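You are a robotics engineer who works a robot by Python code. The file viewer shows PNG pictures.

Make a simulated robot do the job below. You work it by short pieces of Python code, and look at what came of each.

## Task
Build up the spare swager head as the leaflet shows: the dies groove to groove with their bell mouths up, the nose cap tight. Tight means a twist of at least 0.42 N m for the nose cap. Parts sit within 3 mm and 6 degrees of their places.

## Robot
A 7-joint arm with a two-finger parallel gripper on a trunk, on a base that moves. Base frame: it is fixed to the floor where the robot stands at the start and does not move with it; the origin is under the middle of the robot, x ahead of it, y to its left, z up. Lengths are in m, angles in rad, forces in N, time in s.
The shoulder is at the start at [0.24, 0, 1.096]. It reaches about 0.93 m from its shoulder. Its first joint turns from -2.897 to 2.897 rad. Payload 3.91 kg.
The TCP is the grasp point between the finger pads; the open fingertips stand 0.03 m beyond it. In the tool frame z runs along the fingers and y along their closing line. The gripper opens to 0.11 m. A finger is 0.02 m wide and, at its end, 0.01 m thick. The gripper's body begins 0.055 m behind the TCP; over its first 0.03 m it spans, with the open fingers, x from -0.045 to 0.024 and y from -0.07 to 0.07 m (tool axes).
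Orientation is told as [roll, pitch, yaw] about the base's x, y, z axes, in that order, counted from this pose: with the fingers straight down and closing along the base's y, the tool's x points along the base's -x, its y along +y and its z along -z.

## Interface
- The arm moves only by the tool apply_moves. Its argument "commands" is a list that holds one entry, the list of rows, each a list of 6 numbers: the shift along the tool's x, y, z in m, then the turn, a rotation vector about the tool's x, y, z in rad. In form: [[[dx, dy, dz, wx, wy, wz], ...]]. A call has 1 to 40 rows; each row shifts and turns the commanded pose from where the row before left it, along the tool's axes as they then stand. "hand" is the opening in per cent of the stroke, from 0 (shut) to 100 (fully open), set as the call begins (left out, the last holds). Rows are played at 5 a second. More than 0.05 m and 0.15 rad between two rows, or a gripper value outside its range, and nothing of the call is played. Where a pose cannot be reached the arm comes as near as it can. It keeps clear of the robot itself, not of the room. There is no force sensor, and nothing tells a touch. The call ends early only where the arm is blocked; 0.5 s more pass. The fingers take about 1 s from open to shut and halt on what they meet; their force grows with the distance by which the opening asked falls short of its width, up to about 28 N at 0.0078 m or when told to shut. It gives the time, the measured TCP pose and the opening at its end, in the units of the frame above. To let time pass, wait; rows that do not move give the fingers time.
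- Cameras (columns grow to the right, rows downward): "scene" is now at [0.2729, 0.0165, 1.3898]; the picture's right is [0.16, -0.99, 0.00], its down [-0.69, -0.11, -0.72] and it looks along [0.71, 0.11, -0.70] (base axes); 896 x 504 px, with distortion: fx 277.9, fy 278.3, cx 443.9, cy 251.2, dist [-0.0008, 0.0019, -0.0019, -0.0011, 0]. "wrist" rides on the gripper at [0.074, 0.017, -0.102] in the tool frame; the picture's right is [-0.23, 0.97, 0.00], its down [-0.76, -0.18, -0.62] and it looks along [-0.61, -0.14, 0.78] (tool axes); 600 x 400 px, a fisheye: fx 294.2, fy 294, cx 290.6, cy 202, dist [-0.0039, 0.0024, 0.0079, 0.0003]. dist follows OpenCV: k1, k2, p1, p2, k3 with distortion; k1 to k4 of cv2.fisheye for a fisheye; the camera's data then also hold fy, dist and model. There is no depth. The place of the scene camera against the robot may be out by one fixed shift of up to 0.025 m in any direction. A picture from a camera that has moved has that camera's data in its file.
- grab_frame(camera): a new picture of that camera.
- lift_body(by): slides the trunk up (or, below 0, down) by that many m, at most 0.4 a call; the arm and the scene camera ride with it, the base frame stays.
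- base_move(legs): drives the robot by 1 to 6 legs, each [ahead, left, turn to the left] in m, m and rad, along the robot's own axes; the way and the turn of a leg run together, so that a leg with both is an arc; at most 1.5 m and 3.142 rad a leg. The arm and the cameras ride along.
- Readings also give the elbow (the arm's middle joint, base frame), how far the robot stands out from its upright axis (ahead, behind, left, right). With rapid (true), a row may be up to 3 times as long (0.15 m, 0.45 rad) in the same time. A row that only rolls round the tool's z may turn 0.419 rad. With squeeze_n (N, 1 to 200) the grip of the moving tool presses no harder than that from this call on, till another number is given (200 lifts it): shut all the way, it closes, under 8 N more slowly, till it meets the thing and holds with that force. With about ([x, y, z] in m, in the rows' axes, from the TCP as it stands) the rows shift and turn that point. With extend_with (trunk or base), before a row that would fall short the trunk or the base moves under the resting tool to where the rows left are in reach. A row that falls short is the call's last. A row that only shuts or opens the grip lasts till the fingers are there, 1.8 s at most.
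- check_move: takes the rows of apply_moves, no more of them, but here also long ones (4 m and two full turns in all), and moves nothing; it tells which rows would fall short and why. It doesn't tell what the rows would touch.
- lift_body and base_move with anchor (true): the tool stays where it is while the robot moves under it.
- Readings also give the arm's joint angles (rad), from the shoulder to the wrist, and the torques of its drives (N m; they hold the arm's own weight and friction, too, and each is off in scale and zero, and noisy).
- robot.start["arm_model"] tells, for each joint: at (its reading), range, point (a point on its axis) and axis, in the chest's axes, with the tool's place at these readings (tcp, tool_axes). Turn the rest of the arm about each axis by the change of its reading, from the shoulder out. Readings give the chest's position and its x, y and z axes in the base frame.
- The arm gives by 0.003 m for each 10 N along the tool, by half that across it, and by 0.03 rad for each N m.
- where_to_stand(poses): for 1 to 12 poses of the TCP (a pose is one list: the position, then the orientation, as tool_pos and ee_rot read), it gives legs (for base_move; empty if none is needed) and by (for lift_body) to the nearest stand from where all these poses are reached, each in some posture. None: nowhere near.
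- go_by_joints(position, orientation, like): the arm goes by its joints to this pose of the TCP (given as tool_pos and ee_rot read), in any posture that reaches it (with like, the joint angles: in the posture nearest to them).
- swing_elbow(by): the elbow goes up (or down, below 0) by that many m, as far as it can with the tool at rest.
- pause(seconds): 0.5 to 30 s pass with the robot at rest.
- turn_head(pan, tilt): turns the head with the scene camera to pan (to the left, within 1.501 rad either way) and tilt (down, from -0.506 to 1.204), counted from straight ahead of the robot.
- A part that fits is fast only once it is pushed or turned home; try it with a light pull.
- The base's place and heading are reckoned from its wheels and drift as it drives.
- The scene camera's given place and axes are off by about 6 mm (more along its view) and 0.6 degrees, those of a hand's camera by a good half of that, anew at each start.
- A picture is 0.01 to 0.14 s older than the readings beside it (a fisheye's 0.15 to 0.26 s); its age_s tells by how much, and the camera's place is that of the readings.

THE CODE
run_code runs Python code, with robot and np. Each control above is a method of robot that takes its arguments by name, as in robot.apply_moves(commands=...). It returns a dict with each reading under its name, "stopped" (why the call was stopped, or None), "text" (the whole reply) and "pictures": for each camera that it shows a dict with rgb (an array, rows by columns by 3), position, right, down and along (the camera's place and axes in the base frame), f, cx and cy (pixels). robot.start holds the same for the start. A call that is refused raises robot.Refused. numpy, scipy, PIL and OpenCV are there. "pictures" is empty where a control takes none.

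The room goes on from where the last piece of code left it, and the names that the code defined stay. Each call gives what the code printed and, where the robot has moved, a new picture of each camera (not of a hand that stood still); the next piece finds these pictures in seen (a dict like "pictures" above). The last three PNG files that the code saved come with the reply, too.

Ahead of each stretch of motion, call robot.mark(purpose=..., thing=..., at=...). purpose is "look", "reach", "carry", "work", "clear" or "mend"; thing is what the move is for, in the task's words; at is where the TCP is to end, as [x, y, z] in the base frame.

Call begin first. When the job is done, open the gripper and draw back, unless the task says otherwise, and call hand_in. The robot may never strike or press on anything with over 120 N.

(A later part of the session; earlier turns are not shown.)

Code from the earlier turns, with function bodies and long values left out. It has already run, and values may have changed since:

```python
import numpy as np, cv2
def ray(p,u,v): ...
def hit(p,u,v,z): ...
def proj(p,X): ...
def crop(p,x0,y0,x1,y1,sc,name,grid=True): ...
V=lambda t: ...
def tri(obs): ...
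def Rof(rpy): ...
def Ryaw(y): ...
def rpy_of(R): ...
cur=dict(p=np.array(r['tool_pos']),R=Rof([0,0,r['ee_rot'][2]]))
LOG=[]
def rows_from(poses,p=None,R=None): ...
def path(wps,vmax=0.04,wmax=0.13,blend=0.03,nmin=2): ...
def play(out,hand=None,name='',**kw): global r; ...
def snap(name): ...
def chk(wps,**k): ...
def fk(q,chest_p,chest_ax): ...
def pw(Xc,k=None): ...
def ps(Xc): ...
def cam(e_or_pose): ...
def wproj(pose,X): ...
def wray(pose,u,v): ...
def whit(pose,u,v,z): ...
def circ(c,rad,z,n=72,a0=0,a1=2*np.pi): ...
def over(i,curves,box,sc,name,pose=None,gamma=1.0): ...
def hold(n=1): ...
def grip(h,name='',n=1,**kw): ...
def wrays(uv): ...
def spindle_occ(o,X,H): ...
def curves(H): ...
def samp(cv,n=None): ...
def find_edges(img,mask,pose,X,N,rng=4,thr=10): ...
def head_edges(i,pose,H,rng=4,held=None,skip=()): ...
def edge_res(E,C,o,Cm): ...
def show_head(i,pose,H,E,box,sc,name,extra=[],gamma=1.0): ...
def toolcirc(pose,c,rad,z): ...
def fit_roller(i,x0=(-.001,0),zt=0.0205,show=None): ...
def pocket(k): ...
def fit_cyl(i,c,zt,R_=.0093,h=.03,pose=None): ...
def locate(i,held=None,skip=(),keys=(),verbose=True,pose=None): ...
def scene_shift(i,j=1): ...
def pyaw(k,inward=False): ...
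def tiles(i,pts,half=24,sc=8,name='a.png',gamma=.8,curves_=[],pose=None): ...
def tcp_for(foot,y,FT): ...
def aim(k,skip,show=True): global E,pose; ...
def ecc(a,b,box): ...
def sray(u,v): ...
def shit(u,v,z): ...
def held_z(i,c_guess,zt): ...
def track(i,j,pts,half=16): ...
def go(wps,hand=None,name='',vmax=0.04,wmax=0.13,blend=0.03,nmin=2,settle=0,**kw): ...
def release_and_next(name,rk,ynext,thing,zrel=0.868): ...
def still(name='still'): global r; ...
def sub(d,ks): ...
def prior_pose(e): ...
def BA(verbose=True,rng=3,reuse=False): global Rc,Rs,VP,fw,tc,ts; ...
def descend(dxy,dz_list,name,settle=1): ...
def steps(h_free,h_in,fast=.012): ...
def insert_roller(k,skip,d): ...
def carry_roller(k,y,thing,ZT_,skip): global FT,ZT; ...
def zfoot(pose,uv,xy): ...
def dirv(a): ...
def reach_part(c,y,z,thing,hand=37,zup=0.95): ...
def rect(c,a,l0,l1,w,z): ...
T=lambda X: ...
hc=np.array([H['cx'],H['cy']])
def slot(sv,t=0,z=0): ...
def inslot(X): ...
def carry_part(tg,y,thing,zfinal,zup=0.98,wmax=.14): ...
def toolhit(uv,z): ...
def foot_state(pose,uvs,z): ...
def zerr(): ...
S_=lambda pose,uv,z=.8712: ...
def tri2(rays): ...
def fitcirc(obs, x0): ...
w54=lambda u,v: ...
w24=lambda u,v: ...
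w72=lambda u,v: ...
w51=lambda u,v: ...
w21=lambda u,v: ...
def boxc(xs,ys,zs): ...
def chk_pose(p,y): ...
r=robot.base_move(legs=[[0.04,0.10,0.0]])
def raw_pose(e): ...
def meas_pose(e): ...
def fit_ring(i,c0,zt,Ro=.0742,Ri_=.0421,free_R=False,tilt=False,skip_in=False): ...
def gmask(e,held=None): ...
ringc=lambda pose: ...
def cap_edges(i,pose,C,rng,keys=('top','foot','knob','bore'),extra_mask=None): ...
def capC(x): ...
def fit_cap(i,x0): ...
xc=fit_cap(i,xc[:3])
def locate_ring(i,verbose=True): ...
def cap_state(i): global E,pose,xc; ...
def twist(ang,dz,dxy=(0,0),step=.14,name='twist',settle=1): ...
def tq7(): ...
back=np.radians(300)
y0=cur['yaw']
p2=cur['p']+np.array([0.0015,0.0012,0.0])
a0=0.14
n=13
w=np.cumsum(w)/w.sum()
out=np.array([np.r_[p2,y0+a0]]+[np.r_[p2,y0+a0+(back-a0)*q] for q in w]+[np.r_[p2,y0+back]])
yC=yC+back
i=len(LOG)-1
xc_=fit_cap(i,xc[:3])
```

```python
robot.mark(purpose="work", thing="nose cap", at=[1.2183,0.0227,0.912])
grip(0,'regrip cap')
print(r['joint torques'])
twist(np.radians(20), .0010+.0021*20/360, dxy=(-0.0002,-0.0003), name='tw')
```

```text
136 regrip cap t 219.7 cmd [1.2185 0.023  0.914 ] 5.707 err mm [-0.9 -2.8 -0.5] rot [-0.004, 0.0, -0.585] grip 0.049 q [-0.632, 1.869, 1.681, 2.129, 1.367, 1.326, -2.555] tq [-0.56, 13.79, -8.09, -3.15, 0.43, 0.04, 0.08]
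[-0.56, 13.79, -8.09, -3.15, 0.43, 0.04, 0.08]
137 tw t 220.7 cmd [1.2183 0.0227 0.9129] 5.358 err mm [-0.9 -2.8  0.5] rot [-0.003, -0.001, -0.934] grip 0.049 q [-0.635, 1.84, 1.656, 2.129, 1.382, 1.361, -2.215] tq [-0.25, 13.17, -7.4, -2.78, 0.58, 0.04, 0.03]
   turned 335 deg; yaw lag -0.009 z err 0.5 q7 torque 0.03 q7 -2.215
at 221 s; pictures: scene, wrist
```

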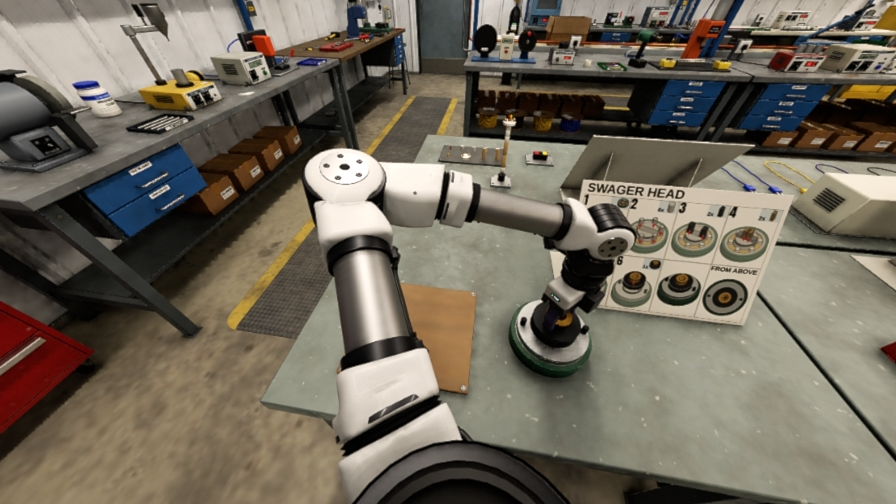

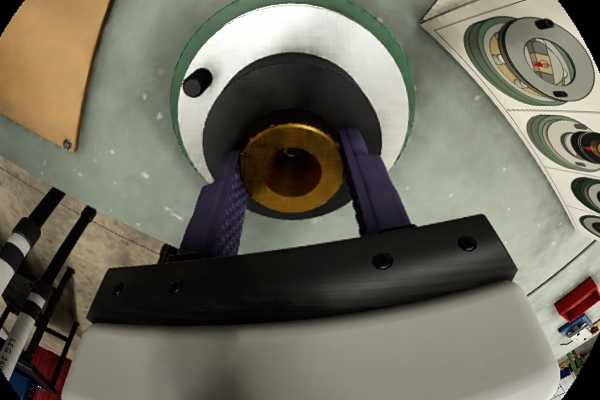

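```python
for k in range(6):
    twist(np.radians(22), .0021*22/360, name='tw')
    if abs(tq7())>0.2 or r['joint angles'][6]>2.55: break
print(r['joint torques'], r['joint angles'])
```

```text
138 tw t 221.9 cmd [1.2183 0.0227 0.9128] 4.974 err mm [-1.3 -3.8  0.3] rot [-0.003, -0.001, -1.324] grip 0.049 q [-0.637, 1.817, 1.644, 2.131, 1.396, 1.384, -1.831] tq [0.33, 13.37, -7.9, -3.01, 0.68, -0.38, 0.0]
   turned 357 deg; yaw lag -0.015 z err 0.3 q7 torque 0.0 q7 -1.831
139 tw t 222.8 cmd [1.2183 0.0227 0.9126] 4.59 err mm [-1.8 -3.9  0.4] rot [-0.005, -0.001, -1.705] grip 0.049 q [-0.641, 1.798, 1.632, 2.133, 1.408, 1.403, -1.45] tq [-0.72, 13.12, -7.38, -2.32, 0.67, -0.04, 0.0]
   turned 379 deg; yaw lag -0.012 z err 0.4 q7 torque 0.0 q7 -1.45
140 tw t 223.8 cmd [1.2183 0.0227 0.9125] 4.206 err mm [-2.8 -4.   0.2] rot [-0.005, -0.003, -2.089] grip 0.049 q [-0.642, 1.777, 1.621, 2.133, 1.421, 1.422, -1.07] tq [-0.11, 13.17, -8.28, -2.32, 0.77, -0.46, -0.03]
   turned 401 deg; yaw lag -0.0121 z err 0.2 q7 torque -0.03 q7 -1.07
141 tw t 224.7 cmd [1.2183 0.0227 0.9124] 3.822 err mm [-3.1 -3.8  0.2] rot [-0.003, -0.003, -2.472] grip 0.049 q [-0.644, 1.761, 1.613, 2.133, 1.433, 1.44, -0.691] tq [0.5, 13.44, -8.94, -2.47, 0.85, -0.62, -0.01]
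   turned 423 deg; yaw lag -0.0111 z err 0.2 q7 torque -0.01 q7 -0.691
142 tw t 225.6 cmd [1.2183 0.0227 0.9122] 3.438 err mm [-3.9 -3.3  1.1] rot [-0.003, -0.007, -2.852] grip 0.049 q [-0.646, 1.738, 1.592, 2.131, 1.44, 1.471, -0.311] tq [-0.29, 12.92, -9.66, -1.8, 0.68, -0.82, 0.03]
   turned 445 deg; yaw lag -0.0071 z err 1.1 q7 torque 0.03 q7 -0.311
143 tw t 226.6 cmd [1.2183 0.0227 0.9121] 3.054 err mm [-3.9 -2.9  1.1] rot [-0.003, -0.007, 3.043] grip 0.049 q [-0.644, 1.723, 1.583, 2.131, 1.45, 1.487, 0.075] tq [1.89, 12.55, -8.6, -0.26, -0.31, -1.03, 0.08]
   turned 467 deg; yaw lag -0.0113 z err 1.1 q7 torque 0.08 q7 0.075
[1.89, 12.55, -8.6, -0.26, -0.31, -1.03, 0.08] [-0.644, 1.723, 1.583, 2.131, 1.45, 1.487, 0.075]
at 227 s; pictures: scene, wrist
```

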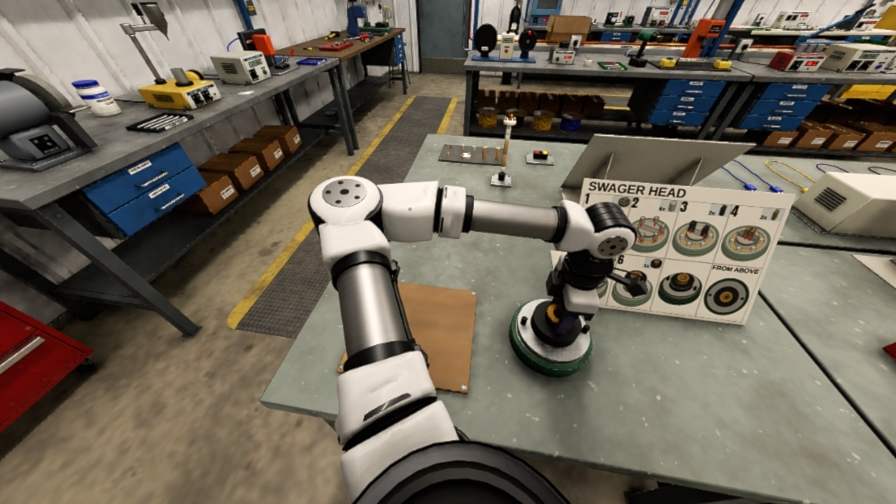

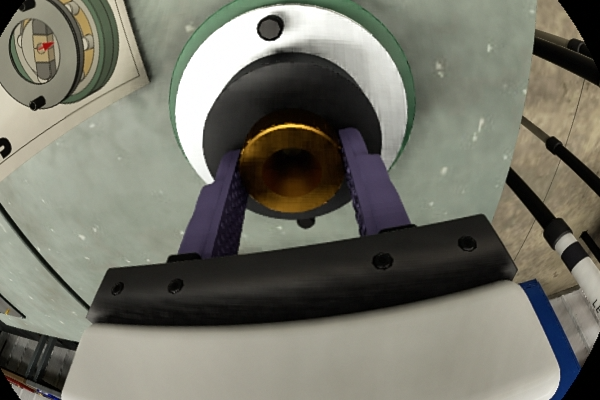

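```python
snap('now'); i=len(LOG)-1
print(cap_state(i))
crop(LOG[i]['s'],495,285,615,390,7,'head_now.png')
```

```text
144 now t 226.6 cmd [1.2183 0.0227 0.9121] 3.054 err mm [-3.9 -2.9  1.1] rot [-0.003, -0.007, 3.043] grip 0.049 q [-0.644, 1.723, 1.583, 2.131, 1.45, 1.487, 0.075] tq [1.89, 12.55, -8.6, -0.26, -0.31, -1.03, 0.08]
cap in tool [0.64, -0.18, 12.2, -3.04, 3.82] {'top': 17, 'foot': 21, 'knob': 31, 'bore': 65} 0.16
ring fit [ 0.6  0.2  0.3  0.1  0.1 -0. ] {'o': 41, 'w': 22} 0.17 true-cmd [-3.5 -1.2  0.7]
to spindle [0.08 0.1 ] foot z 0.8531
(array([ 8.43183629e-05,  1.01036157e-04, -8.53130758e-01]), np.float64(0.8531307582172256))
at 227 s; pictures: head_now.png
```

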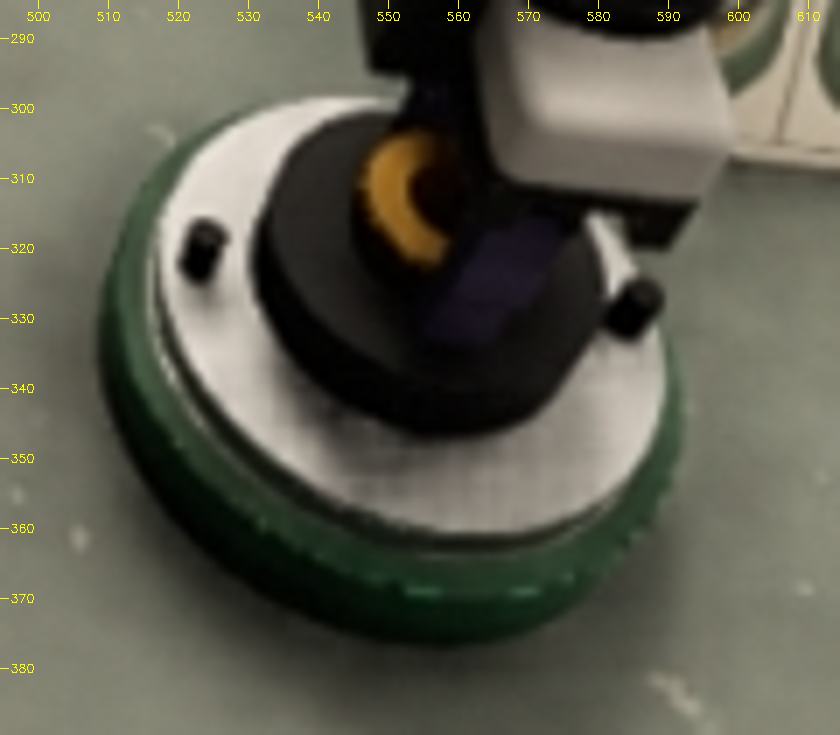

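```python
for k in range(7):
    twist(np.radians(22), .0020*22/360, dxy=(-0.0004,-0.0001) if k==0 else (0,0), name='tw')
    if abs(tq7())>0.22 or r['joint angles'][6]>2.5: break
print(r['joint torques'], r['joint angles'])
```

```text
145 tw t 227.7 cmd [1.2179 0.0226 0.912 ] 2.67 err mm [-2.1 -2.6  1. ] rot [-0.002, -0.006, 2.66] grip 0.049 q [-0.648, 1.707, 1.574, 2.133, 1.461, 1.499, 0.457] tq [0.95, 12.94, -9.12, -0.53, -0.42, -0.57, 0.01]
   turned 489 deg; yaw lag -0.0104 z err 1.0 q7 torque 0.01 q7 0.457
146 tw t 228.6 cmd [1.2179 0.0226 0.9119] 2.286 err mm [-1.8 -2.3  1. ] rot [-0.001, -0.005, 2.279] grip 0.049 q [-0.648, 1.693, 1.567, 2.131, 1.47, 1.511, 0.836] tq [2.62, 12.9, -9.29, -0.87, -0.41, -0.92, 0.04]
   turned 511 deg; yaw lag -0.0074 z err 1.0 q7 torque 0.04 q7 0.836
147 tw t 229.8 cmd [1.2179 0.0226 0.9118] 1.902 err mm [-3.  -1.6  1.7] rot [0.001, 0.0, 1.896] grip 0.049 q [-0.648, 1.679, 1.559, 2.129, 1.473, 1.525, 1.22] tq [1.64, 14.12, -9.06, -0.1, -0.77, -0.23, 0.1]
   turned 533 deg; yaw lag -0.0064 z err 1.7 q7 torque 0.1 q7 1.22
148 tw t 230.7 cmd [1.2179 0.0226 0.9116] 1.518 err mm [-2.6 -1.5  1.8] rot [-0.001, 0.0, 1.507] grip 0.049 q [-0.646, 1.667, 1.553, 2.129, 1.48, 1.534, 1.609] tq [-0.48, 12.63, -8.38, 0.36, -0.67, -0.05, 0.01]
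   turned 555 deg; yaw lag -0.0114 z err 1.8 q7 torque 0.01 q7 1.609
149 tw t 231.7 cmd [1.2179 0.0226 0.9115] 1.134 err mm [-1.7 -1.7  0.7] rot [0.002, -0.002, 1.127] grip 0.049 q [-0.646, 1.656, 1.548, 2.129, 1.487, 1.545, 1.986] tq [0.87, 12.79, -7.84, 1.77, -1.17, 0.25, -0.06]
   turned 577 deg; yaw lag -0.0075 z err 0.7 q7 torque -0.06 q7 1.986
150 tw t 232.6 cmd [1.2179 0.0226 0.9114] 0.75 err mm [-1.4 -1.9  0.7] rot [0.0, -0.003, 0.742] grip 0.049 q [-0.646, 1.648, 1.541, 2.131, 1.494, 1.553, 2.37] tq [-0.89, 13.7, -8.33, 1.23, -0.74, 0.85, -0.06]
   turned 599 deg; yaw lag -0.0085 z err 0.7 q7 torque -0.06 q7 2.37
151 tw t 233.5 cmd [1.2179 0.0226 0.9113] 0.367 err mm [-1.8 -2.9  0.3] rot [0.0, -0.003, 0.357] grip 0.0489 q [-0.646, 1.637, 1.538, 2.131, 1.497, 1.56, 2.752] tq [-1.03, 13.69, -7.73, 1.11, -0.68, 0.86, 0.0]
   turned 621 deg; yaw lag -0.0095 z err 0.3 q7 torque 0.0 q7 2.752
[-1.03, 13.69, -7.73, 1.11, -0.68, 0.86, 0.0] [-0.646, 1.637, 1.538, 2.131, 1.497, 1.56, 2.752]
at 233 s; pictures: scene, wrist
```

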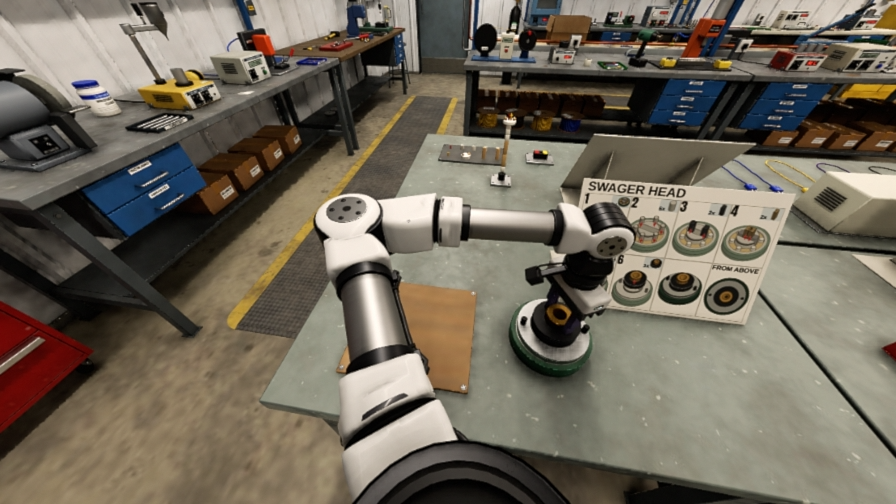

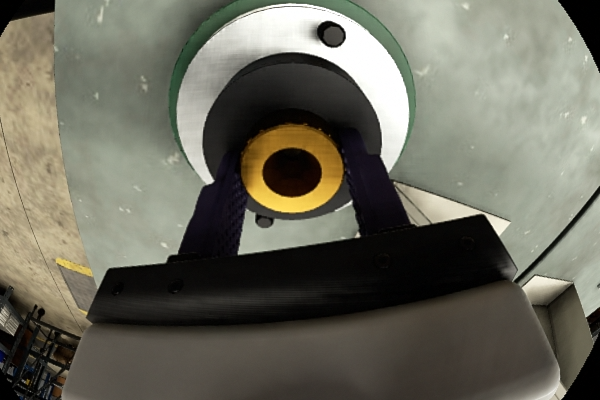

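```python
snap('now'); i=len(LOG)-1
print(cap_state(i))
crop(LOG[i]['s'],495,285,615,390,7,'head_now.png')
crop(LOG[i]['s'],600,250,760,325,6,'leaf_now.png')
```

```text
152 now t 233.5 cmd [1.2179 0.0226 0.9113] 0.367 err mm [-1.8 -2.9  0.3] rot [0.0, -0.003, 0.357] grip 0.0489 q [-0.646, 1.637, 1.538, 2.131, 1.497, 1.56, 2.752] tq [-1.03, 13.69, -7.73, 1.11, -0.68, 0.86, 0.0]
cap in tool [0.51, -0.14, 12.41, 2.01, 1.62] {'top': 19, 'foot': 22, 'knob': 31, 'bore': 90} 0.08
ring fit [ 0.6  0.3  0.4  0.1 -0.   0. ] {'o': 39, 'w': 21} 0.08 true-cmd [-2.  -0.6  0.8]
to spindle [-0.46  0.15] foot z 0.8521
(array([-4.62066720e-04,  1.54542969e-04, -8.52133649e-01]), np.float64(0.8521336494293871))
at 233 s; pictures: head_now.png, leaf_now.png
```

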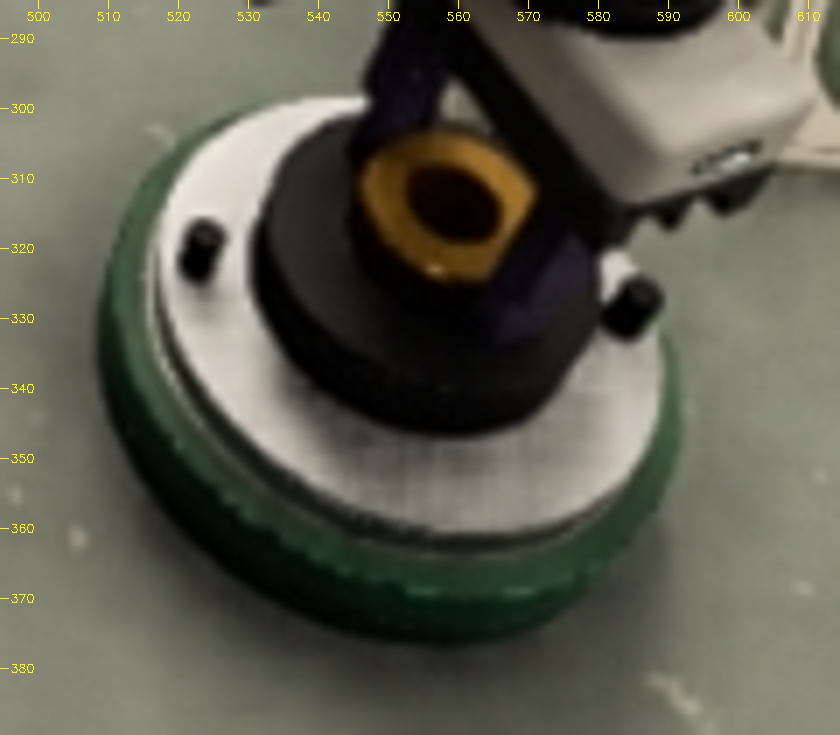

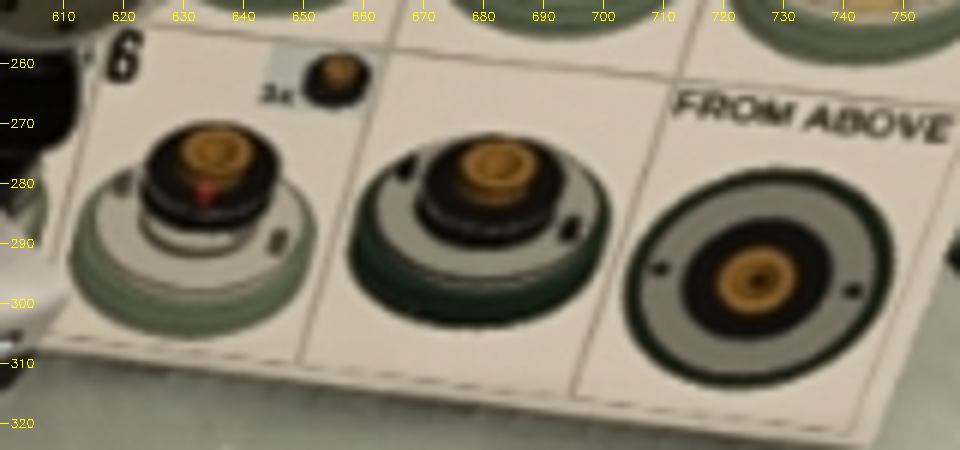

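```python
robot.mark(purpose="reach", thing="nose cap", at=[1.2182,0.0228,0.9124])
y0=cur['yaw']; p1=cur['p']+np.array([0.0003,0.0002,0.0011])
play(np.array([np.r_[p1,y0]]*2),65,'ease+open')
assert r['grip_width']>0.062
back=np.radians(306)
n=14; w=np.array([.65]+[1]*(n-2)+[.6]); w=np.cumsum(w)/w.sum()
print(np.diff(np.r_[0,w]).max()*back); assert np.diff(np.r_[0,w]).max()*back<0.418
out=np.array([np.r_[p1,y0+back*q] for q in w]+[np.r_[p1,y0+back]])
play(out,None,'roll back')
yC=yC+back
i=len(LOG)-1
xc_=fit_cap(i,xc[:3]); print(cur['R']@np.array([xc_[0],xc_[1],0])*1e3)
```

```text
153 ease+open t 234.3 cmd [1.2182 0.0228 0.9124] 0.367 err mm [-0.5 -3.6  1.8] rot [0.0, -0.003, 0.354] grip 0.0709 q [-0.646, 1.641, 1.534, 2.133, 1.494, 1.562, 2.751] tq [-0.43, 13.83, -8.65, -0.29, -0.09, 0.09, -0.1]
0.4030722649888796
154 roll back t 237.6 cmd [1.2182 0.0228 0.9124] 5.707 err mm [-1.6 -2.6  1.9] rot [0.002, -0.002, -0.584] grip 0.0709 q [-0.639, 1.873, 1.674, 2.133, 1.363, 1.323, -2.553] tq [0.18, 12.98, -7.55, -1.16, 0.01, -0.05, 0.01]
cap in tool [-0.83, -0.16, 13.95, 0.14, 0.87] {'top': 27, 'foot': 22, 'knob': 39, 'bore': 90} 0.13
[ 0.61052135 -0.58346891  0.        ]
at 238 s; pictures: scene, wrist
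```

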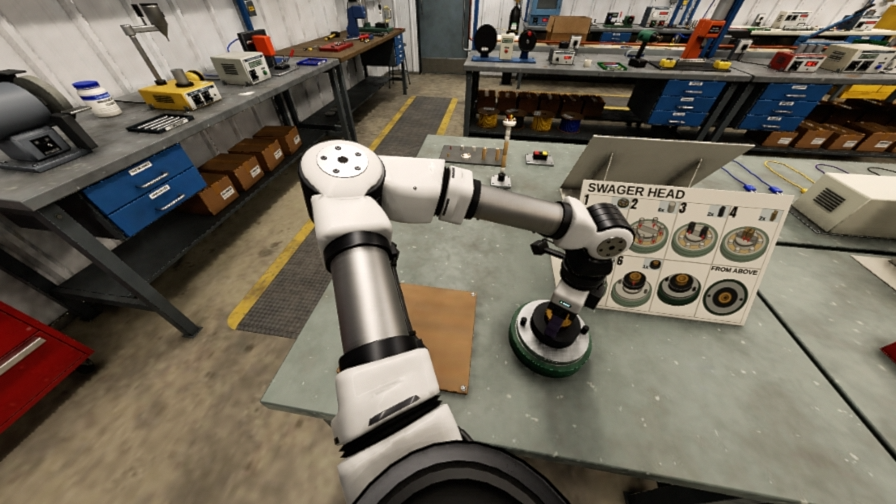

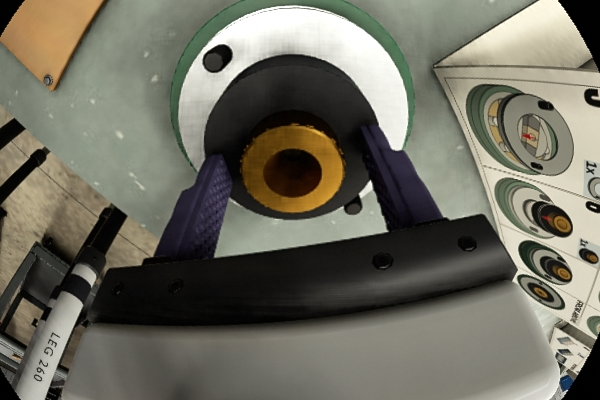

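```python
robot.mark(purpose="work", thing="nose cap", at=[1.2183,0.0225,0.909])
p1=cur['p']+np.array([0.0002,-0.0003,-0.0010])
play(np.array([np.r_[p1,cur['yaw']]]*2),0,'regrip cap')
print(r['joint torques'])
if r['grip_width']>0.0505: grip(0,'wait grip')
for k in range(7):
    twist(np.radians(22), .0021*22/360+(0.0008 if k==0 else 0), name='tw')
    if abs(tq7())>0.22 or r['joint angles'][6]>2.5: break
print(r['joint torques'], r['joint angles'])
```

```text
155 regrip cap t 238.9 cmd [1.2184 0.0225 0.9114] 5.707 err mm [-1.  -2.8  1.3] rot [0.001, -0.001, -0.586] grip 0.0481 q [-0.635, 1.871, 1.679, 2.133, 1.367, 1.323, -2.555] tq [-0.18, 13.28, -7.78, -1.57, -0.08, 0.22, 0.0]
[-0.18, 13.28, -7.78, -1.57, -0.08, 0.22, 0.0]
156 tw t 239.9 cmd [1.2184 0.0225 0.9104] 5.323 err mm [-1.1 -2.9  2.2] rot [0.001, -0.003, -0.97] grip 0.0481 q [-0.637, 1.847, 1.665, 2.131, 1.381, 1.347, -2.176] tq [-0.95, 12.98, -7.53, -2.32, 0.55, 0.0, 0.05]
   turned 643 deg; yaw lag -0.0101 z err 2.2 q7 torque 0.05 q7 -2.176
157 tw t 240.9 cmd [1.2184 0.0225 0.9103] 4.939 err mm [-1.3 -3.   2.1] rot [-0.001, -0.003, -1.353] grip 0.0481 q [-0.641, 1.81, 1.648, 2.131, 1.405, 1.381, -1.799] tq [-0.49, 13.77, -7.88, -2.38, 0.56, -0.11, -0.01]
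   turned 665 deg; yaw lag -0.0091 z err 2.1 q7 torque -0.01 q7 -1.799
158 tw t 241.9 cmd [1.2184 0.0225 0.9102] 4.555 err mm [-2.5 -2.9  1. ] rot [0.001, -0.003, -1.737] grip 0.0481 q [-0.642, 1.791, 1.637, 2.133, 1.415, 1.4, -1.419] tq [-0.48, 13.62, -8.43, -1.62, 0.11, 0.14, -0.06]
   turned 687 deg; yaw lag -0.0091 z err 1.0 q7 torque -0.06 q7 -1.419
159 tw t 242.9 cmd [1.2184 0.0225 0.91  ] 4.171 err mm [-2.7 -2.9  1.1] rot [-0.001, -0.002, -2.119] grip 0.0481 q [-0.644, 1.772, 1.627, 2.133, 1.428, 1.419, -1.04] tq [-0.04, 13.41, -8.36, -1.07, -0.05, 0.01, -0.02]
   turned 709 deg; yaw lag -0.0072 z err 1.1 q7 torque -0.02 q7 -1.04
160 tw t 244.0 cmd [1.2184 0.0225 0.9099] 3.787 err mm [-2.8 -2.7  1.1] rot [0.002, -0.001, -2.503] grip 0.0481 q [-0.644, 1.754, 1.618, 2.133, 1.438, 1.436, -0.66] tq [0.38, 12.87, -9.59, -0.55, 0.1, -0.78, 0.04]
   turned 731 deg; yaw lag -0.0072 z err 1.1 q7 torque 0.04 q7 -0.66
161 tw t 245.1 cmd [1.2184 0.0225 0.9098] 3.403 err mm [-2.9 -2.5  1. ] rot [0.0, -0.002, -2.89] grip 0.0481 q [-0.646, 1.73, 1.6, 2.133, 1.452, 1.464, -0.274] tq [1.48, 12.74, -8.62, 0.86, -0.51, -0.58, 0.01]
   turned 753 deg; yaw lag -0.0102 z err 1.0 q7 torque 0.01 q7 -0.274
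162 tw t 246.0 cmd [1.2184 0.0225 0.9097] 3.019 err mm [-3.7 -2.2  0.8] rot [0.0, -0.002, 3.011] grip 0.0481 q [-0.646, 1.716, 1.593, 2.133, 1.461, 1.477, 0.108] tq [0.72, 13.29, -9.31, -0.79, 0.1, -0.59, 0.03]
   turned 775 deg; yaw lag -0.0084 z err 0.8 q7 torque 0.03 q7 0.108
[0.72, 13.29, -9.31, -0.79, 0.1, -0.59, 0.03] [-0.646, 1.716, 1.593, 2.133, 1.461, 1.477, 0.108]
at 246 s; pictures: scene, wrist
```

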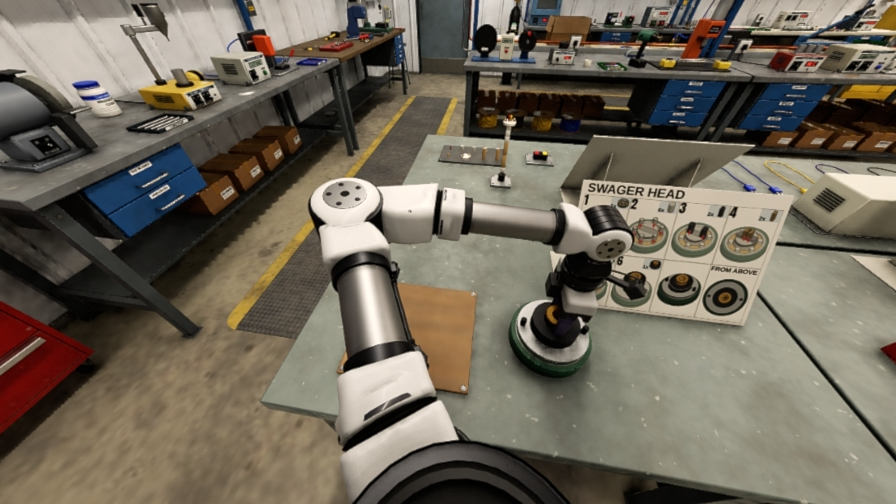

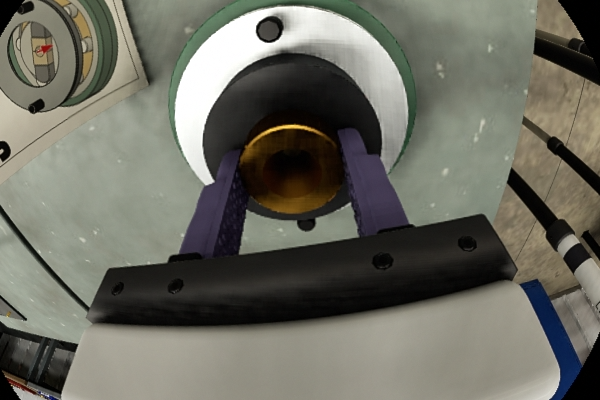

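```python
snap('now'); i=len(LOG)-1
print(cap_state(i))
```

```text
163 now t 246.0 cmd [1.2184 0.0225 0.9097] 3.019 err mm [-3.7 -2.2  0.8] rot [0.0, -0.002, 3.011] grip 0.0481 q [-0.646, 1.716, 1.593, 2.133, 1.461, 1.477, 0.108] tq [0.72, 13.29, -9.31, -0.79, 0.1, -0.59, 0.03]
cap in tool [0.2, -0.05, 12.1, 0.02, 0.45] {'top': 18, 'foot': 22, 'knob': 31, 'bore': 63} 0.17
ring fit [ 1.1  0.  -0.4  0.3  0.2  0. ] {'o': 39, 'w': 27} 0.2 true-cmd [-2.9 -1.1  1.6]
to spindle [-0.48  0.38] foot z 0.8516
(array([-4.82815119e-04,  3.81609063e-04, -8.51647136e-01]), np.float64(0.8516471363909198))
at 246 s; pictures: none, as the robot has not moved
```

```python
for k in range(7):
    twist(np.radians(22), .0020*22/360, dxy=(-0.0003,0.0) if k==0 else (0,0), name='tw')
    if abs(tq7())>0.22 or r['joint angles'][6]>2.5: break
print(r['joint torques'], r['joint angles'])
snap('now'); i=len(LOG)-1
print(cap_state(i))
```

```text
164 tw t 246.9 cmd [1.2181 0.0225 0.9095] 2.635 err mm [-3.3 -2.   0.9] rot [0.001, -0.002, 2.632] grip 0.0481 q [-0.648, 1.703, 1.587, 2.135, 1.47, 1.489, 0.485] tq [0.78, 12.98, -8.48, 0.67, -0.65, 0.15, 0.01]
   turned 797 deg; yaw lag -0.0034 z err 0.9 q7 torque 0.01 q7 0.485
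165 tw t 247.8 cmd [1.2181 0.0225 0.9094] 2.251 err mm [-3.1 -1.8  0.9] rot [-0.001, -0.003, 2.247] grip 0.0481 q [-0.648, 1.689, 1.58, 2.133, 1.477, 1.501, 0.869] tq [0.49, 12.72, -8.5, 0.25, -0.78, -0.03, -0.05]
   turned 819 deg; yaw lag -0.0045 z err 0.9 q7 torque -0.05 q7 0.869
166 tw t 248.7 cmd [1.2181 0.0225 0.9093] 1.868 err mm [-2.9 -1.7  0.9] rot [0.001, -0.001, 1.862] grip 0.0481 q [-0.648, 1.677, 1.573, 2.133, 1.484, 1.511, 1.251] tq [0.83, 13.11, -8.53, 0.14, -0.88, 0.06, -0.03]
   turned 841 deg; yaw lag -0.0055 z err 0.9 q7 torque -0.03 q7 1.251
167 tw t 249.6 cmd [1.2181 0.0225 0.9092] 1.484 err mm [-1.9 -0.8  1.1] rot [-0.001, -0.003, 1.475] grip 0.0481 q [-0.648, 1.658, 1.562, 2.133, 1.496, 1.531, 1.637] tq [0.77, 13.36, -8.95, 0.6, -0.74, 0.09, 0.03]
   turned 863 deg; yaw lag -0.0085 z err 1.1 q7 torque 0.03 q7 1.637
168 tw t 250.6 cmd [1.2181 0.0225 0.9091] 1.1 err mm [-1.7 -0.9  1.1] rot [-0.001, 0.0, 1.088] grip 0.0481 q [-0.646, 1.649, 1.559, 2.133, 1.499, 1.539, 2.021] tq [0.39, 13.17, -9.19, 0.74, -0.7, 0.02, -0.1]
   turned 885 deg; yaw lag -0.0116 z err 1.1 q7 torque -0.1 q7 2.021
169 tw t 252.1 cmd [1.2181 0.0225 0.9089] 0.716 err mm [-1.5 -1.1  1.2] rot [0.0, -0.004, 0.707] grip 0.0481 q [-0.646, 1.641, 1.553, 2.133, 1.504, 1.546, 2.405] tq [-0.6, 14.75, -10.57, 1.19, -0.67, 0.13, -0.15]
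   turned 907 deg; yaw lag -0.0086 z err 1.2 q7 torque -0.15 q7 2.405
170 tw t 253.3 cmd [1.2181 0.0225 0.9088] 0.332 err mm [-1.4 -1.2  1.2] rot [-0.002, -0.002, 0.322] grip 0.0481 q [-0.646, 1.595, 1.557, 2.135, 1.545, 1.569, 2.784] tq [-0.65, 16.34, -11.71, -0.49, 0.18, 0.0, -0.02]
   turned 929 deg; yaw lag -0.0096 z err 1.2 q7 torque -0.02 q7 2.784
[-0.65, 16.34, -11.71, -0.49, 0.18, 0.0, -0.02] [-0.646, 1.595, 1.557, 2.135, 1.545, 1.569, 2.784]
171 now t 253.3 cmd [1.2181 0.0225 0.9088] 0.332 err mm [-1.4 -1.2  1.2] rot [-0.002, -0.002, 0.322] grip 0.0481 q [-0.646, 1.595, 1.557, 2.135, 1.545, 1.569, 2.784] tq [-0.65, 16.34, -11.71, -0.49, 0.18, 0.0, -0.02]
cap in tool [0.04, -0.15, 12.47, 2.09, 1.12] {'top': 19, 'foot': 22, 'knob': 31, 'bore': 90} 0.09
ring fit [ 0.5 -0.3  0.   0.  -0.  -0. ] {'o': 40, 'w': 23} 0.08 true-cmd [-2.6 -0.7  1.5]
to spindle [-0.47  0.18] foot z 0.8504
(array([-4.67972001e-04,  1.77611879e-04, -8.50360254e-01]), np.float64(0.850360254077079))
at 253 s; pictures: scene, wrist
```

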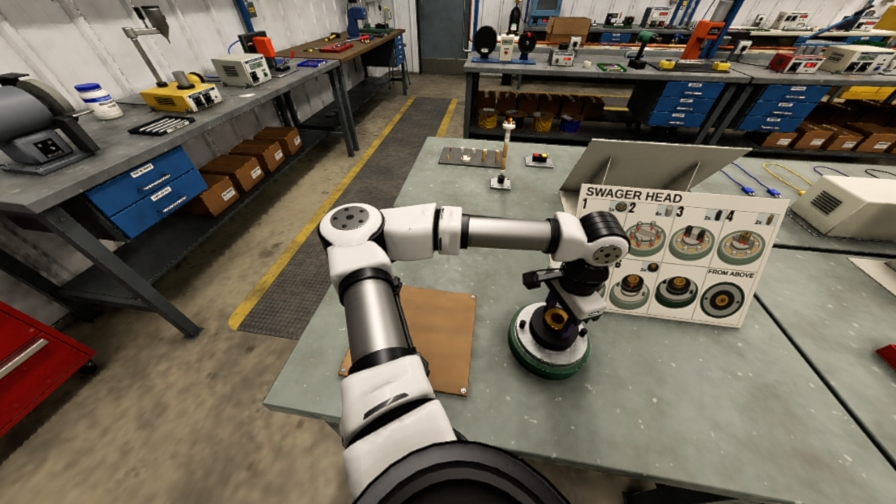

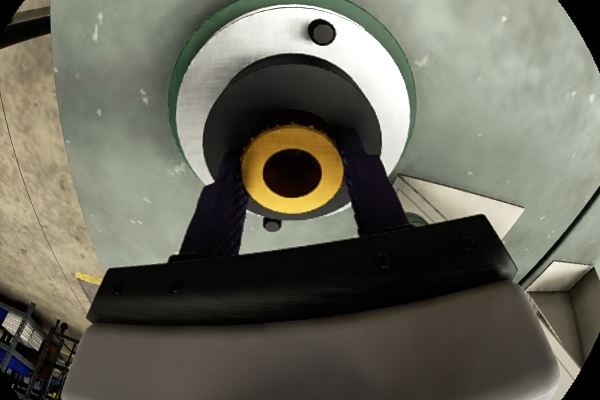

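```python
robot.mark(purpose="reach", thing="nose cap", at=[1.2184,0.0226,0.9098])
y0=cur['yaw']; p1=cur['p']+np.array([0.0003,0.0001,0.0010])
play(np.array([np.r_[p1,y0]]*2),65,'ease+open')
assert r['grip_width']>0.062
back=np.radians(306)
n=14; w=np.array([.65]+[1]*(n-2)+[.6]); w=np.cumsum(w)/w.sum()
out=np.array([np.r_[p1,y0+back*q] for q in w]+[np.r_[p1,y0+back]])
play(out,None,'roll back')
yC=yC+back
i=len(LOG)-1
xc_=fit_cap(i,xc[:3]); print(cur['R']@np.array([xc_[0],xc_[1],0])*1e3)
```

```text
172 ease+open t 254.7 cmd [1.2184 0.0226 0.9098] 0.332 err mm [-1.6 -2.7  4.1] rot [-0.002, -0.002, 0.322] grip 0.0711 q [-0.644, 1.597, 1.552, 2.133, 1.538, 1.571, 2.786] tq [-0.2, 13.22, -7.56, 0.05, 0.04, -0.01, -0.08]
173 roll back t 257.9 cmd [1.2184 0.0226 0.9098] 5.672 err mm [-1.4 -1.6  2.3] rot [-0.001, -0.004, -0.617] grip 0.0711 q [-0.642, 1.724, 1.632, 2.133, 1.468, 1.436, -2.546] tq [0.14, 13.89, -8.12, -1.03, -0.12, 0.13, -0.03]
cap in tool [0.07, -0.04, 14.03, -1.99, 3.32] {'top': 27, 'foot': 22, 'knob': 39, 'bore': 90} 0.12
[-0.08014825  0.00611413  0.        ]
at 258 s; pictures: scene, wrist
```

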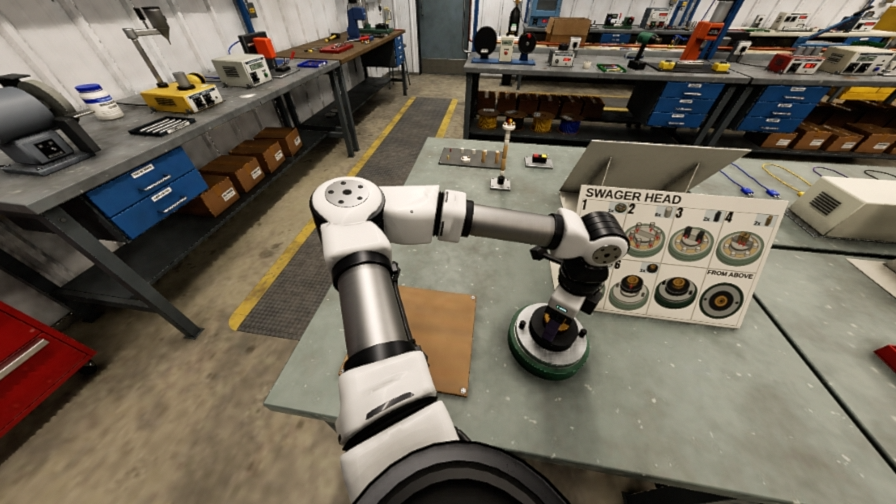

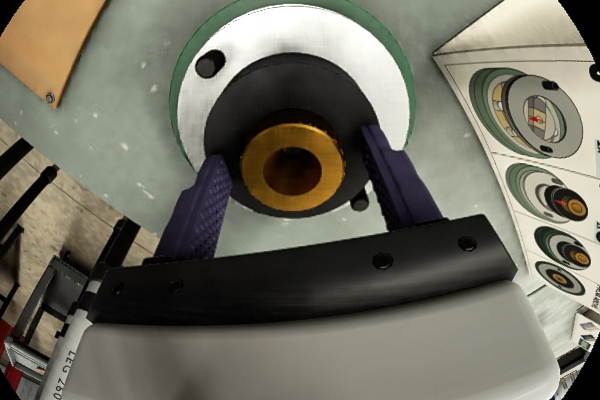

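```python
robot.mark(purpose="work", thing="nose cap", at=[1.2183,0.0226,0.907])
p1=cur['p']+np.array([-0.0001,0.0,-0.0010])
play(np.array([np.r_[p1,cur['yaw']]]*2),0,'regrip cap')
print(r['joint torques'])
if r['grip_width']>0.0505: grip(0,'wait grip')
for k in range(7):
    twist(np.radians(20), .0021*20/360+(0.0006 if k==0 else 0), name='tw')
    if abs(tq7())>0.22 or r['joint angles'][6]>2.5: break
print(r['joint torques'], r['joint angles'])
snap('now'); i=len(LOG)-1
print(cap_state(i))
```

```text
174 regrip cap t 259.2 cmd [1.2183 0.0226 0.9088] 5.672 err mm [-1.8 -2.2  2.3] rot [-0.005, -0.003, -0.62] grip 0.049 q [-0.641, 1.723, 1.634, 2.131, 1.47, 1.436, -2.546] tq [-0.2, 13.81, -8.35, -0.39, -0.02, 0.03, -0.07]
[-0.2, 13.81, -8.35, -0.39, -0.02, 0.03, -0.07]
175 tw t 260.2 cmd [1.2183 0.0226 0.9081] 5.323 err mm [-1.9 -2.3  2.9] rot [-0.004, -0.003, -0.965] grip 0.049 q [-0.641, 1.714, 1.628, 2.131, 1.475, 1.447, -2.201] tq [-0.39, 13.49, -8.51, -0.65, 0.01, 0.13, -0.07]
   turned 949 deg; yaw lag -0.0051 z err 2.9 q7 torque -0.07 q7 -2.201
176 tw t 261.1 cmd [1.2183 0.0226 0.908 ] 4.974 err mm [-2.1 -2.5  2.9] rot [-0.006, -0.004, -1.315] grip 0.049 q [-0.642, 1.703, 1.613, 2.131, 1.475, 1.468, -1.852] tq [0.0, 13.52, -8.92, -0.45, 0.08, 0.0, -0.07]
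   turned 969 deg; yaw lag -0.006 z err 2.9 q7 torque -0.07 q7 -1.852
177 tw t 262.2 cmd [1.2183 0.0226 0.9079] 4.625 err mm [-2.2 -2.5  2.9] rot [-0.003, -0.004, -1.666] grip 0.049 q [-0.641, 1.696, 1.609, 2.131, 1.482, 1.477, -1.504] tq [0.82, 13.45, -9.12, -0.49, 0.2, -0.55, 0.04]
   turned 989 deg; yaw lag -0.0079 z err 2.9 q7 torque 0.04 q7 -1.504
178 tw t 263.3 cmd [1.2183 0.0226 0.9077] 4.276 err mm [-1.3 -3.6  1.7] rot [-0.005, -0.002, -2.014] grip 0.049 q [-0.642, 1.688, 1.604, 2.133, 1.487, 1.485, -1.155] tq [0.31, 13.29, -9.23, -0.85, 0.19, -0.44, 0.02]
   turned 1009 deg; yaw lag -0.0069 z err 1.7 q7 torque 0.02 q7 -1.155
179 tw t 264.4 cmd [1.2183 0.0226 0.9076] 3.927 err mm [-1.5 -3.5  1.7] rot [-0.002, -0.005, -2.364] grip 0.049 q [-0.642, 1.681, 1.6, 2.133, 1.492, 1.492, -0.806] tq [0.62, 13.15, -8.58, -0.46, 0.2, -0.51, 0.07]
   turned 1029 deg; yaw lag -0.0078 z err 1.7 q7 torque 0.07 q7 -0.806
180 tw t 265.3 cmd [1.2183 0.0226 0.9075] 3.578 err mm [-1.6 -3.3  1.6] rot [-0.003, -0.007, -2.713] grip 0.049 q [-0.642, 1.651, 1.597, 2.135, 1.518, 1.511, -0.461] tq [1.28, 13.25, -8.86, -0.56, -0.05, -0.46, -0.05]
   turned 1049 deg; yaw lag -0.0077 z err 1.6 q7 torque -0.05 q7 -0.461
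181 tw t 266.2 cmd [1.2183 0.0226 0.9074] 3.229 err mm [-1.6 -3.1  1.6] rot [-0.001, -0.009, -3.065] grip 0.049 q [-0.641, 1.648, 1.593, 2.133, 1.518, 1.518, -0.11] tq [1.77, 14.08, -10.06, -0.69, 0.07, -1.04, -0.03]
   turned 1069 deg; yaw lag -0.0107 z err 1.6 q7 torque -0.03 q7 -0.11
[1.77, 14.08, -10.06, -0.69, 0.07, -1.04, -0.03] [-0.641, 1.648, 1.593, 2.133, 1.518, 1.518, -0.11]
182 now t 266.2 cmd [1.2183 0.0226 0.9074] 3.229 err mm [-1.6 -3.1  1.6] rot [-0.001, -0.009, -3.065] grip 0.049 q [-0.641, 1.648, 1.593, 2.133, 1.518, 1.518, -0.11] tq [1.77, 14.08, -10.06, -0.69, 0.07, -1.04, -0.03]
cap in tool [0.01, -0.17, 13.02, -3.33, 5.13] {'top': 19, 'foot': 22, 'knob': 32, 'bore': 65} 0.15
ring fit [0.5 0.5 0.1 0.5 0.1 0. ] {'o': 39, 'w': 28} 0.21 true-cmd [-2.8 -1.1  2.9]
to spindle [0.07 0.14] foot z 0.8498
(array([ 7.28773797e-05,  1.35331070e-04, -8.49790302e-01]), np.float64(0.8497903021170939))
at 266 s; pictures: scene, wrist
```

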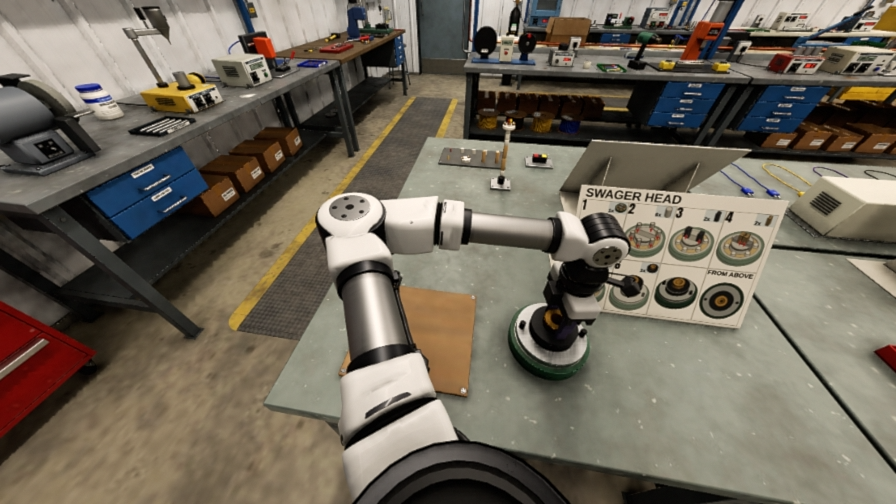

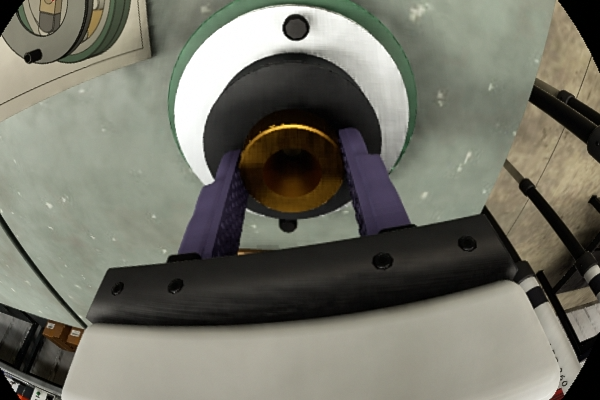

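```python
for k in range(11):
    twist(np.radians(16), .0020*16/360, dxy=(-0.0004,0.0) if k==0 else (0,0), name='tw')
    if abs(tq7())>0.22 or r['joint angles'][6]>2.62: break
print(r['joint torques'], r['joint angles'])
snap('now'); i=len(LOG)-1
print(cap_state(i))
```

```text
183 tw t 266.9 cmd [1.2179 0.0226 0.9073] 2.95 err mm [-2.9 -2.6  3.2] rot [0.0, -0.008, 2.938] grip 0.049 q [-0.642, 1.646, 1.593, 2.133, 1.52, 1.52, 0.169] tq [0.61, 13.56, -10.16, -0.69, 0.06, -0.55, 0.05]
   turned 1085 deg; yaw lag -0.0116 z err 3.2 q7 torque 0.05 q7 0.169
184 tw t 267.7 cmd [1.2179 0.0226 0.9072] 2.67 err mm [-1.9 -4.2  2.2] rot [0.0, -0.004, 2.677] grip 0.0481 q [-0.641, 1.642, 1.59, 2.133, 1.524, 1.52, 0.429] tq [0.76, 13.27, -9.81, -0.77, 0.31, -0.39, 0.5]
   turned 1101 deg; yaw lag 0.0066 z err 2.2 q7 torque 0.5 q7 0.429
[0.76, 13.27, -9.81, -0.77, 0.31, -0.39, 0.5] [-0.641, 1.642, 1.59, 2.133, 1.524, 1.52, 0.429]
185 now t 267.7 cmd [1.2179 0.0226 0.9072] 2.67 err mm [-1.9 -4.2  2.2] rot [0.0, -0.004, 2.677] grip 0.0481 q [-0.641, 1.642, 1.59, 2.133, 1.524, 1.52, 0.429] tq [0.76, 13.27, -9.81, -0.77, 0.31, -0.39, 0.5]
cap in tool [-1.12, -0.18, 13.08, -2.42, 6.45] {'top': 18, 'foot': 22, 'knob': 32, 'bore': 74} 0.14
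ring fit [ 1.4 -0.2 -0.  -0.1  0.4 -0. ] {'o': 38, 'w': 27} 0.2 true-cmd [-1.5 -1.8  3. ]
to spindle [-0.12  0.3 ] foot z 0.8497
(array([-1.18844253e-04,  3.03496310e-04, -8.49682087e-01]), np.float64(0.8496820866064559))
at 268 s; pictures: scene, wrist
```

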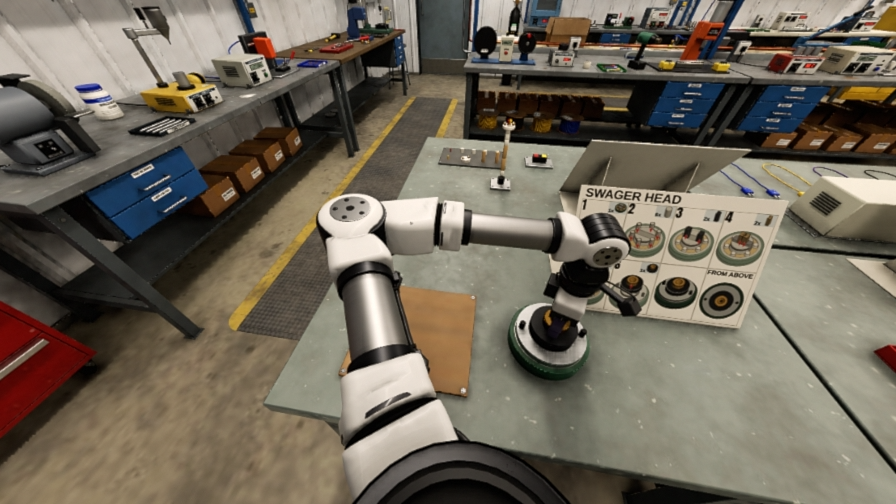

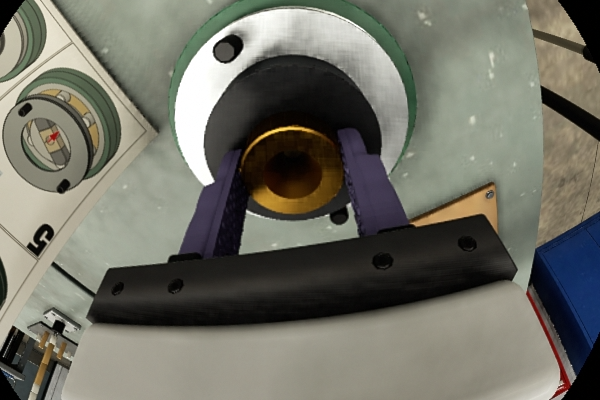

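```python
from PIL import Image
a=LOG[182]['s']['rgb'][288:392,495:615]; b=LOG[185]['s']['rgb'][288:392,495:615]
im=np.hstack([a,b]); Image.fromarray(im).resize((im.shape[1]*6,im.shape[0]*6),Image.BICUBIC).save('cmp.png')
print(LOG[182]['s']['position'],LOG[185]['s']['position'])
```

```text
[ 0.9939 -0.2966  1.4023] [ 0.9942 -0.2967  1.4023]
at 268 s; pictures: cmp.png
```

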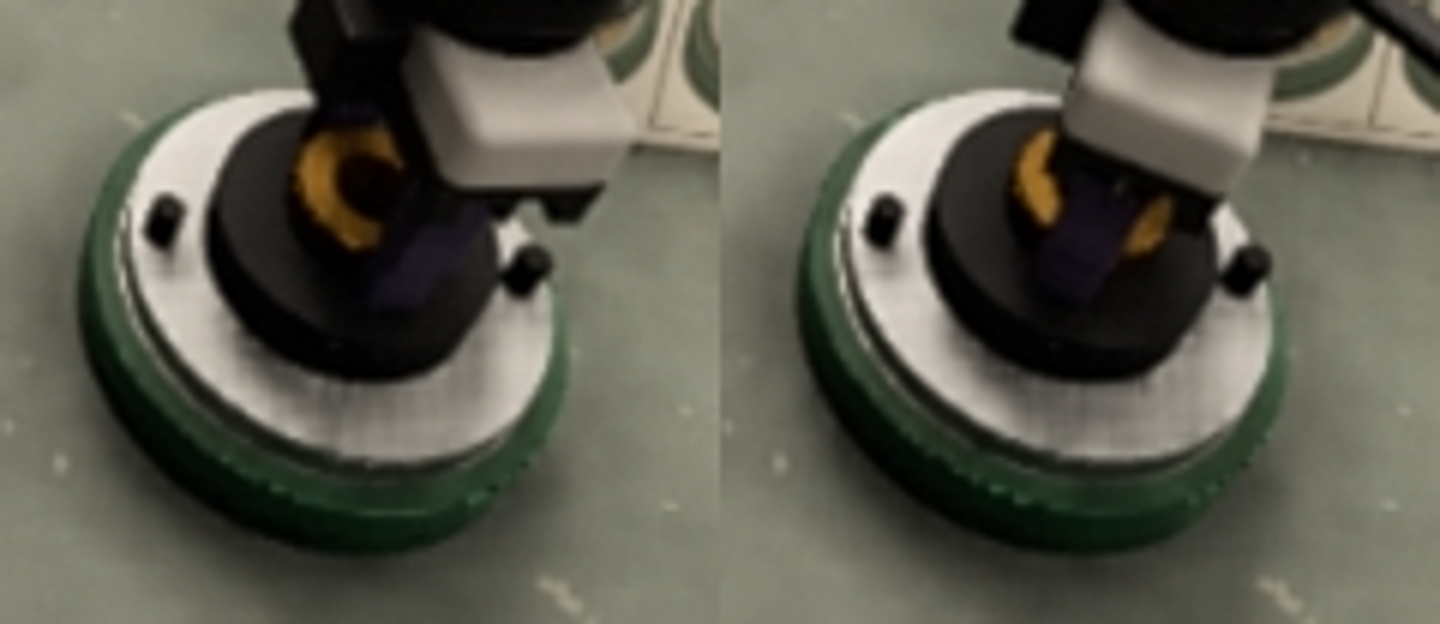

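```python
twist(np.radians(5), 0.0, step=.045, name='tighten')
print(r['joint torques'], r['joint angles'])
a=LOG[185]['s']['rgb'][288:392,495:615]; snap('now'); b=LOG[-1]['s']['rgb'][288:392,495:615]
im=np.hstack([a,b]); Image.fromarray(im).resize((im.shape[1]*6,im.shape[0]*6),Image.BICUBIC).save('cmp.png')
```

```text
186 tighten t 268.4 cmd [1.2179 0.0226 0.9072] 2.583 err mm [-1.9 -4.3  2.2] rot [0.0, -0.005, 2.597] grip 0.0481 q [-0.642, 1.641, 1.59, 2.135, 1.524, 1.52, 0.508] tq [-0.13, 13.84, -8.89, -0.14, 0.4, -0.13, 0.6]
   turned 1106 deg; yaw lag 0.0139 z err 2.2 q7 torque 0.6 q7 0.508
[-0.13, 13.84, -8.89, -0.14, 0.4, -0.13, 0.6] [-0.642, 1.641, 1.59, 2.135, 1.524, 1.52, 0.508]
187 now t 268.4 cmd [1.2179 0.0226 0.9072] 2.583 err mm [-1.9 -4.3  2.2] rot [0.0, -0.005, 2.597] grip 0.0481 q [-0.642, 1.641, 1.59, 2.135, 1.524, 1.52, 0.508] tq [-0.13, 13.84, -8.89, -0.14, 0.4, -0.13, 0.6]
at 268 s; pictures: scene, wrist, cmp.png
```

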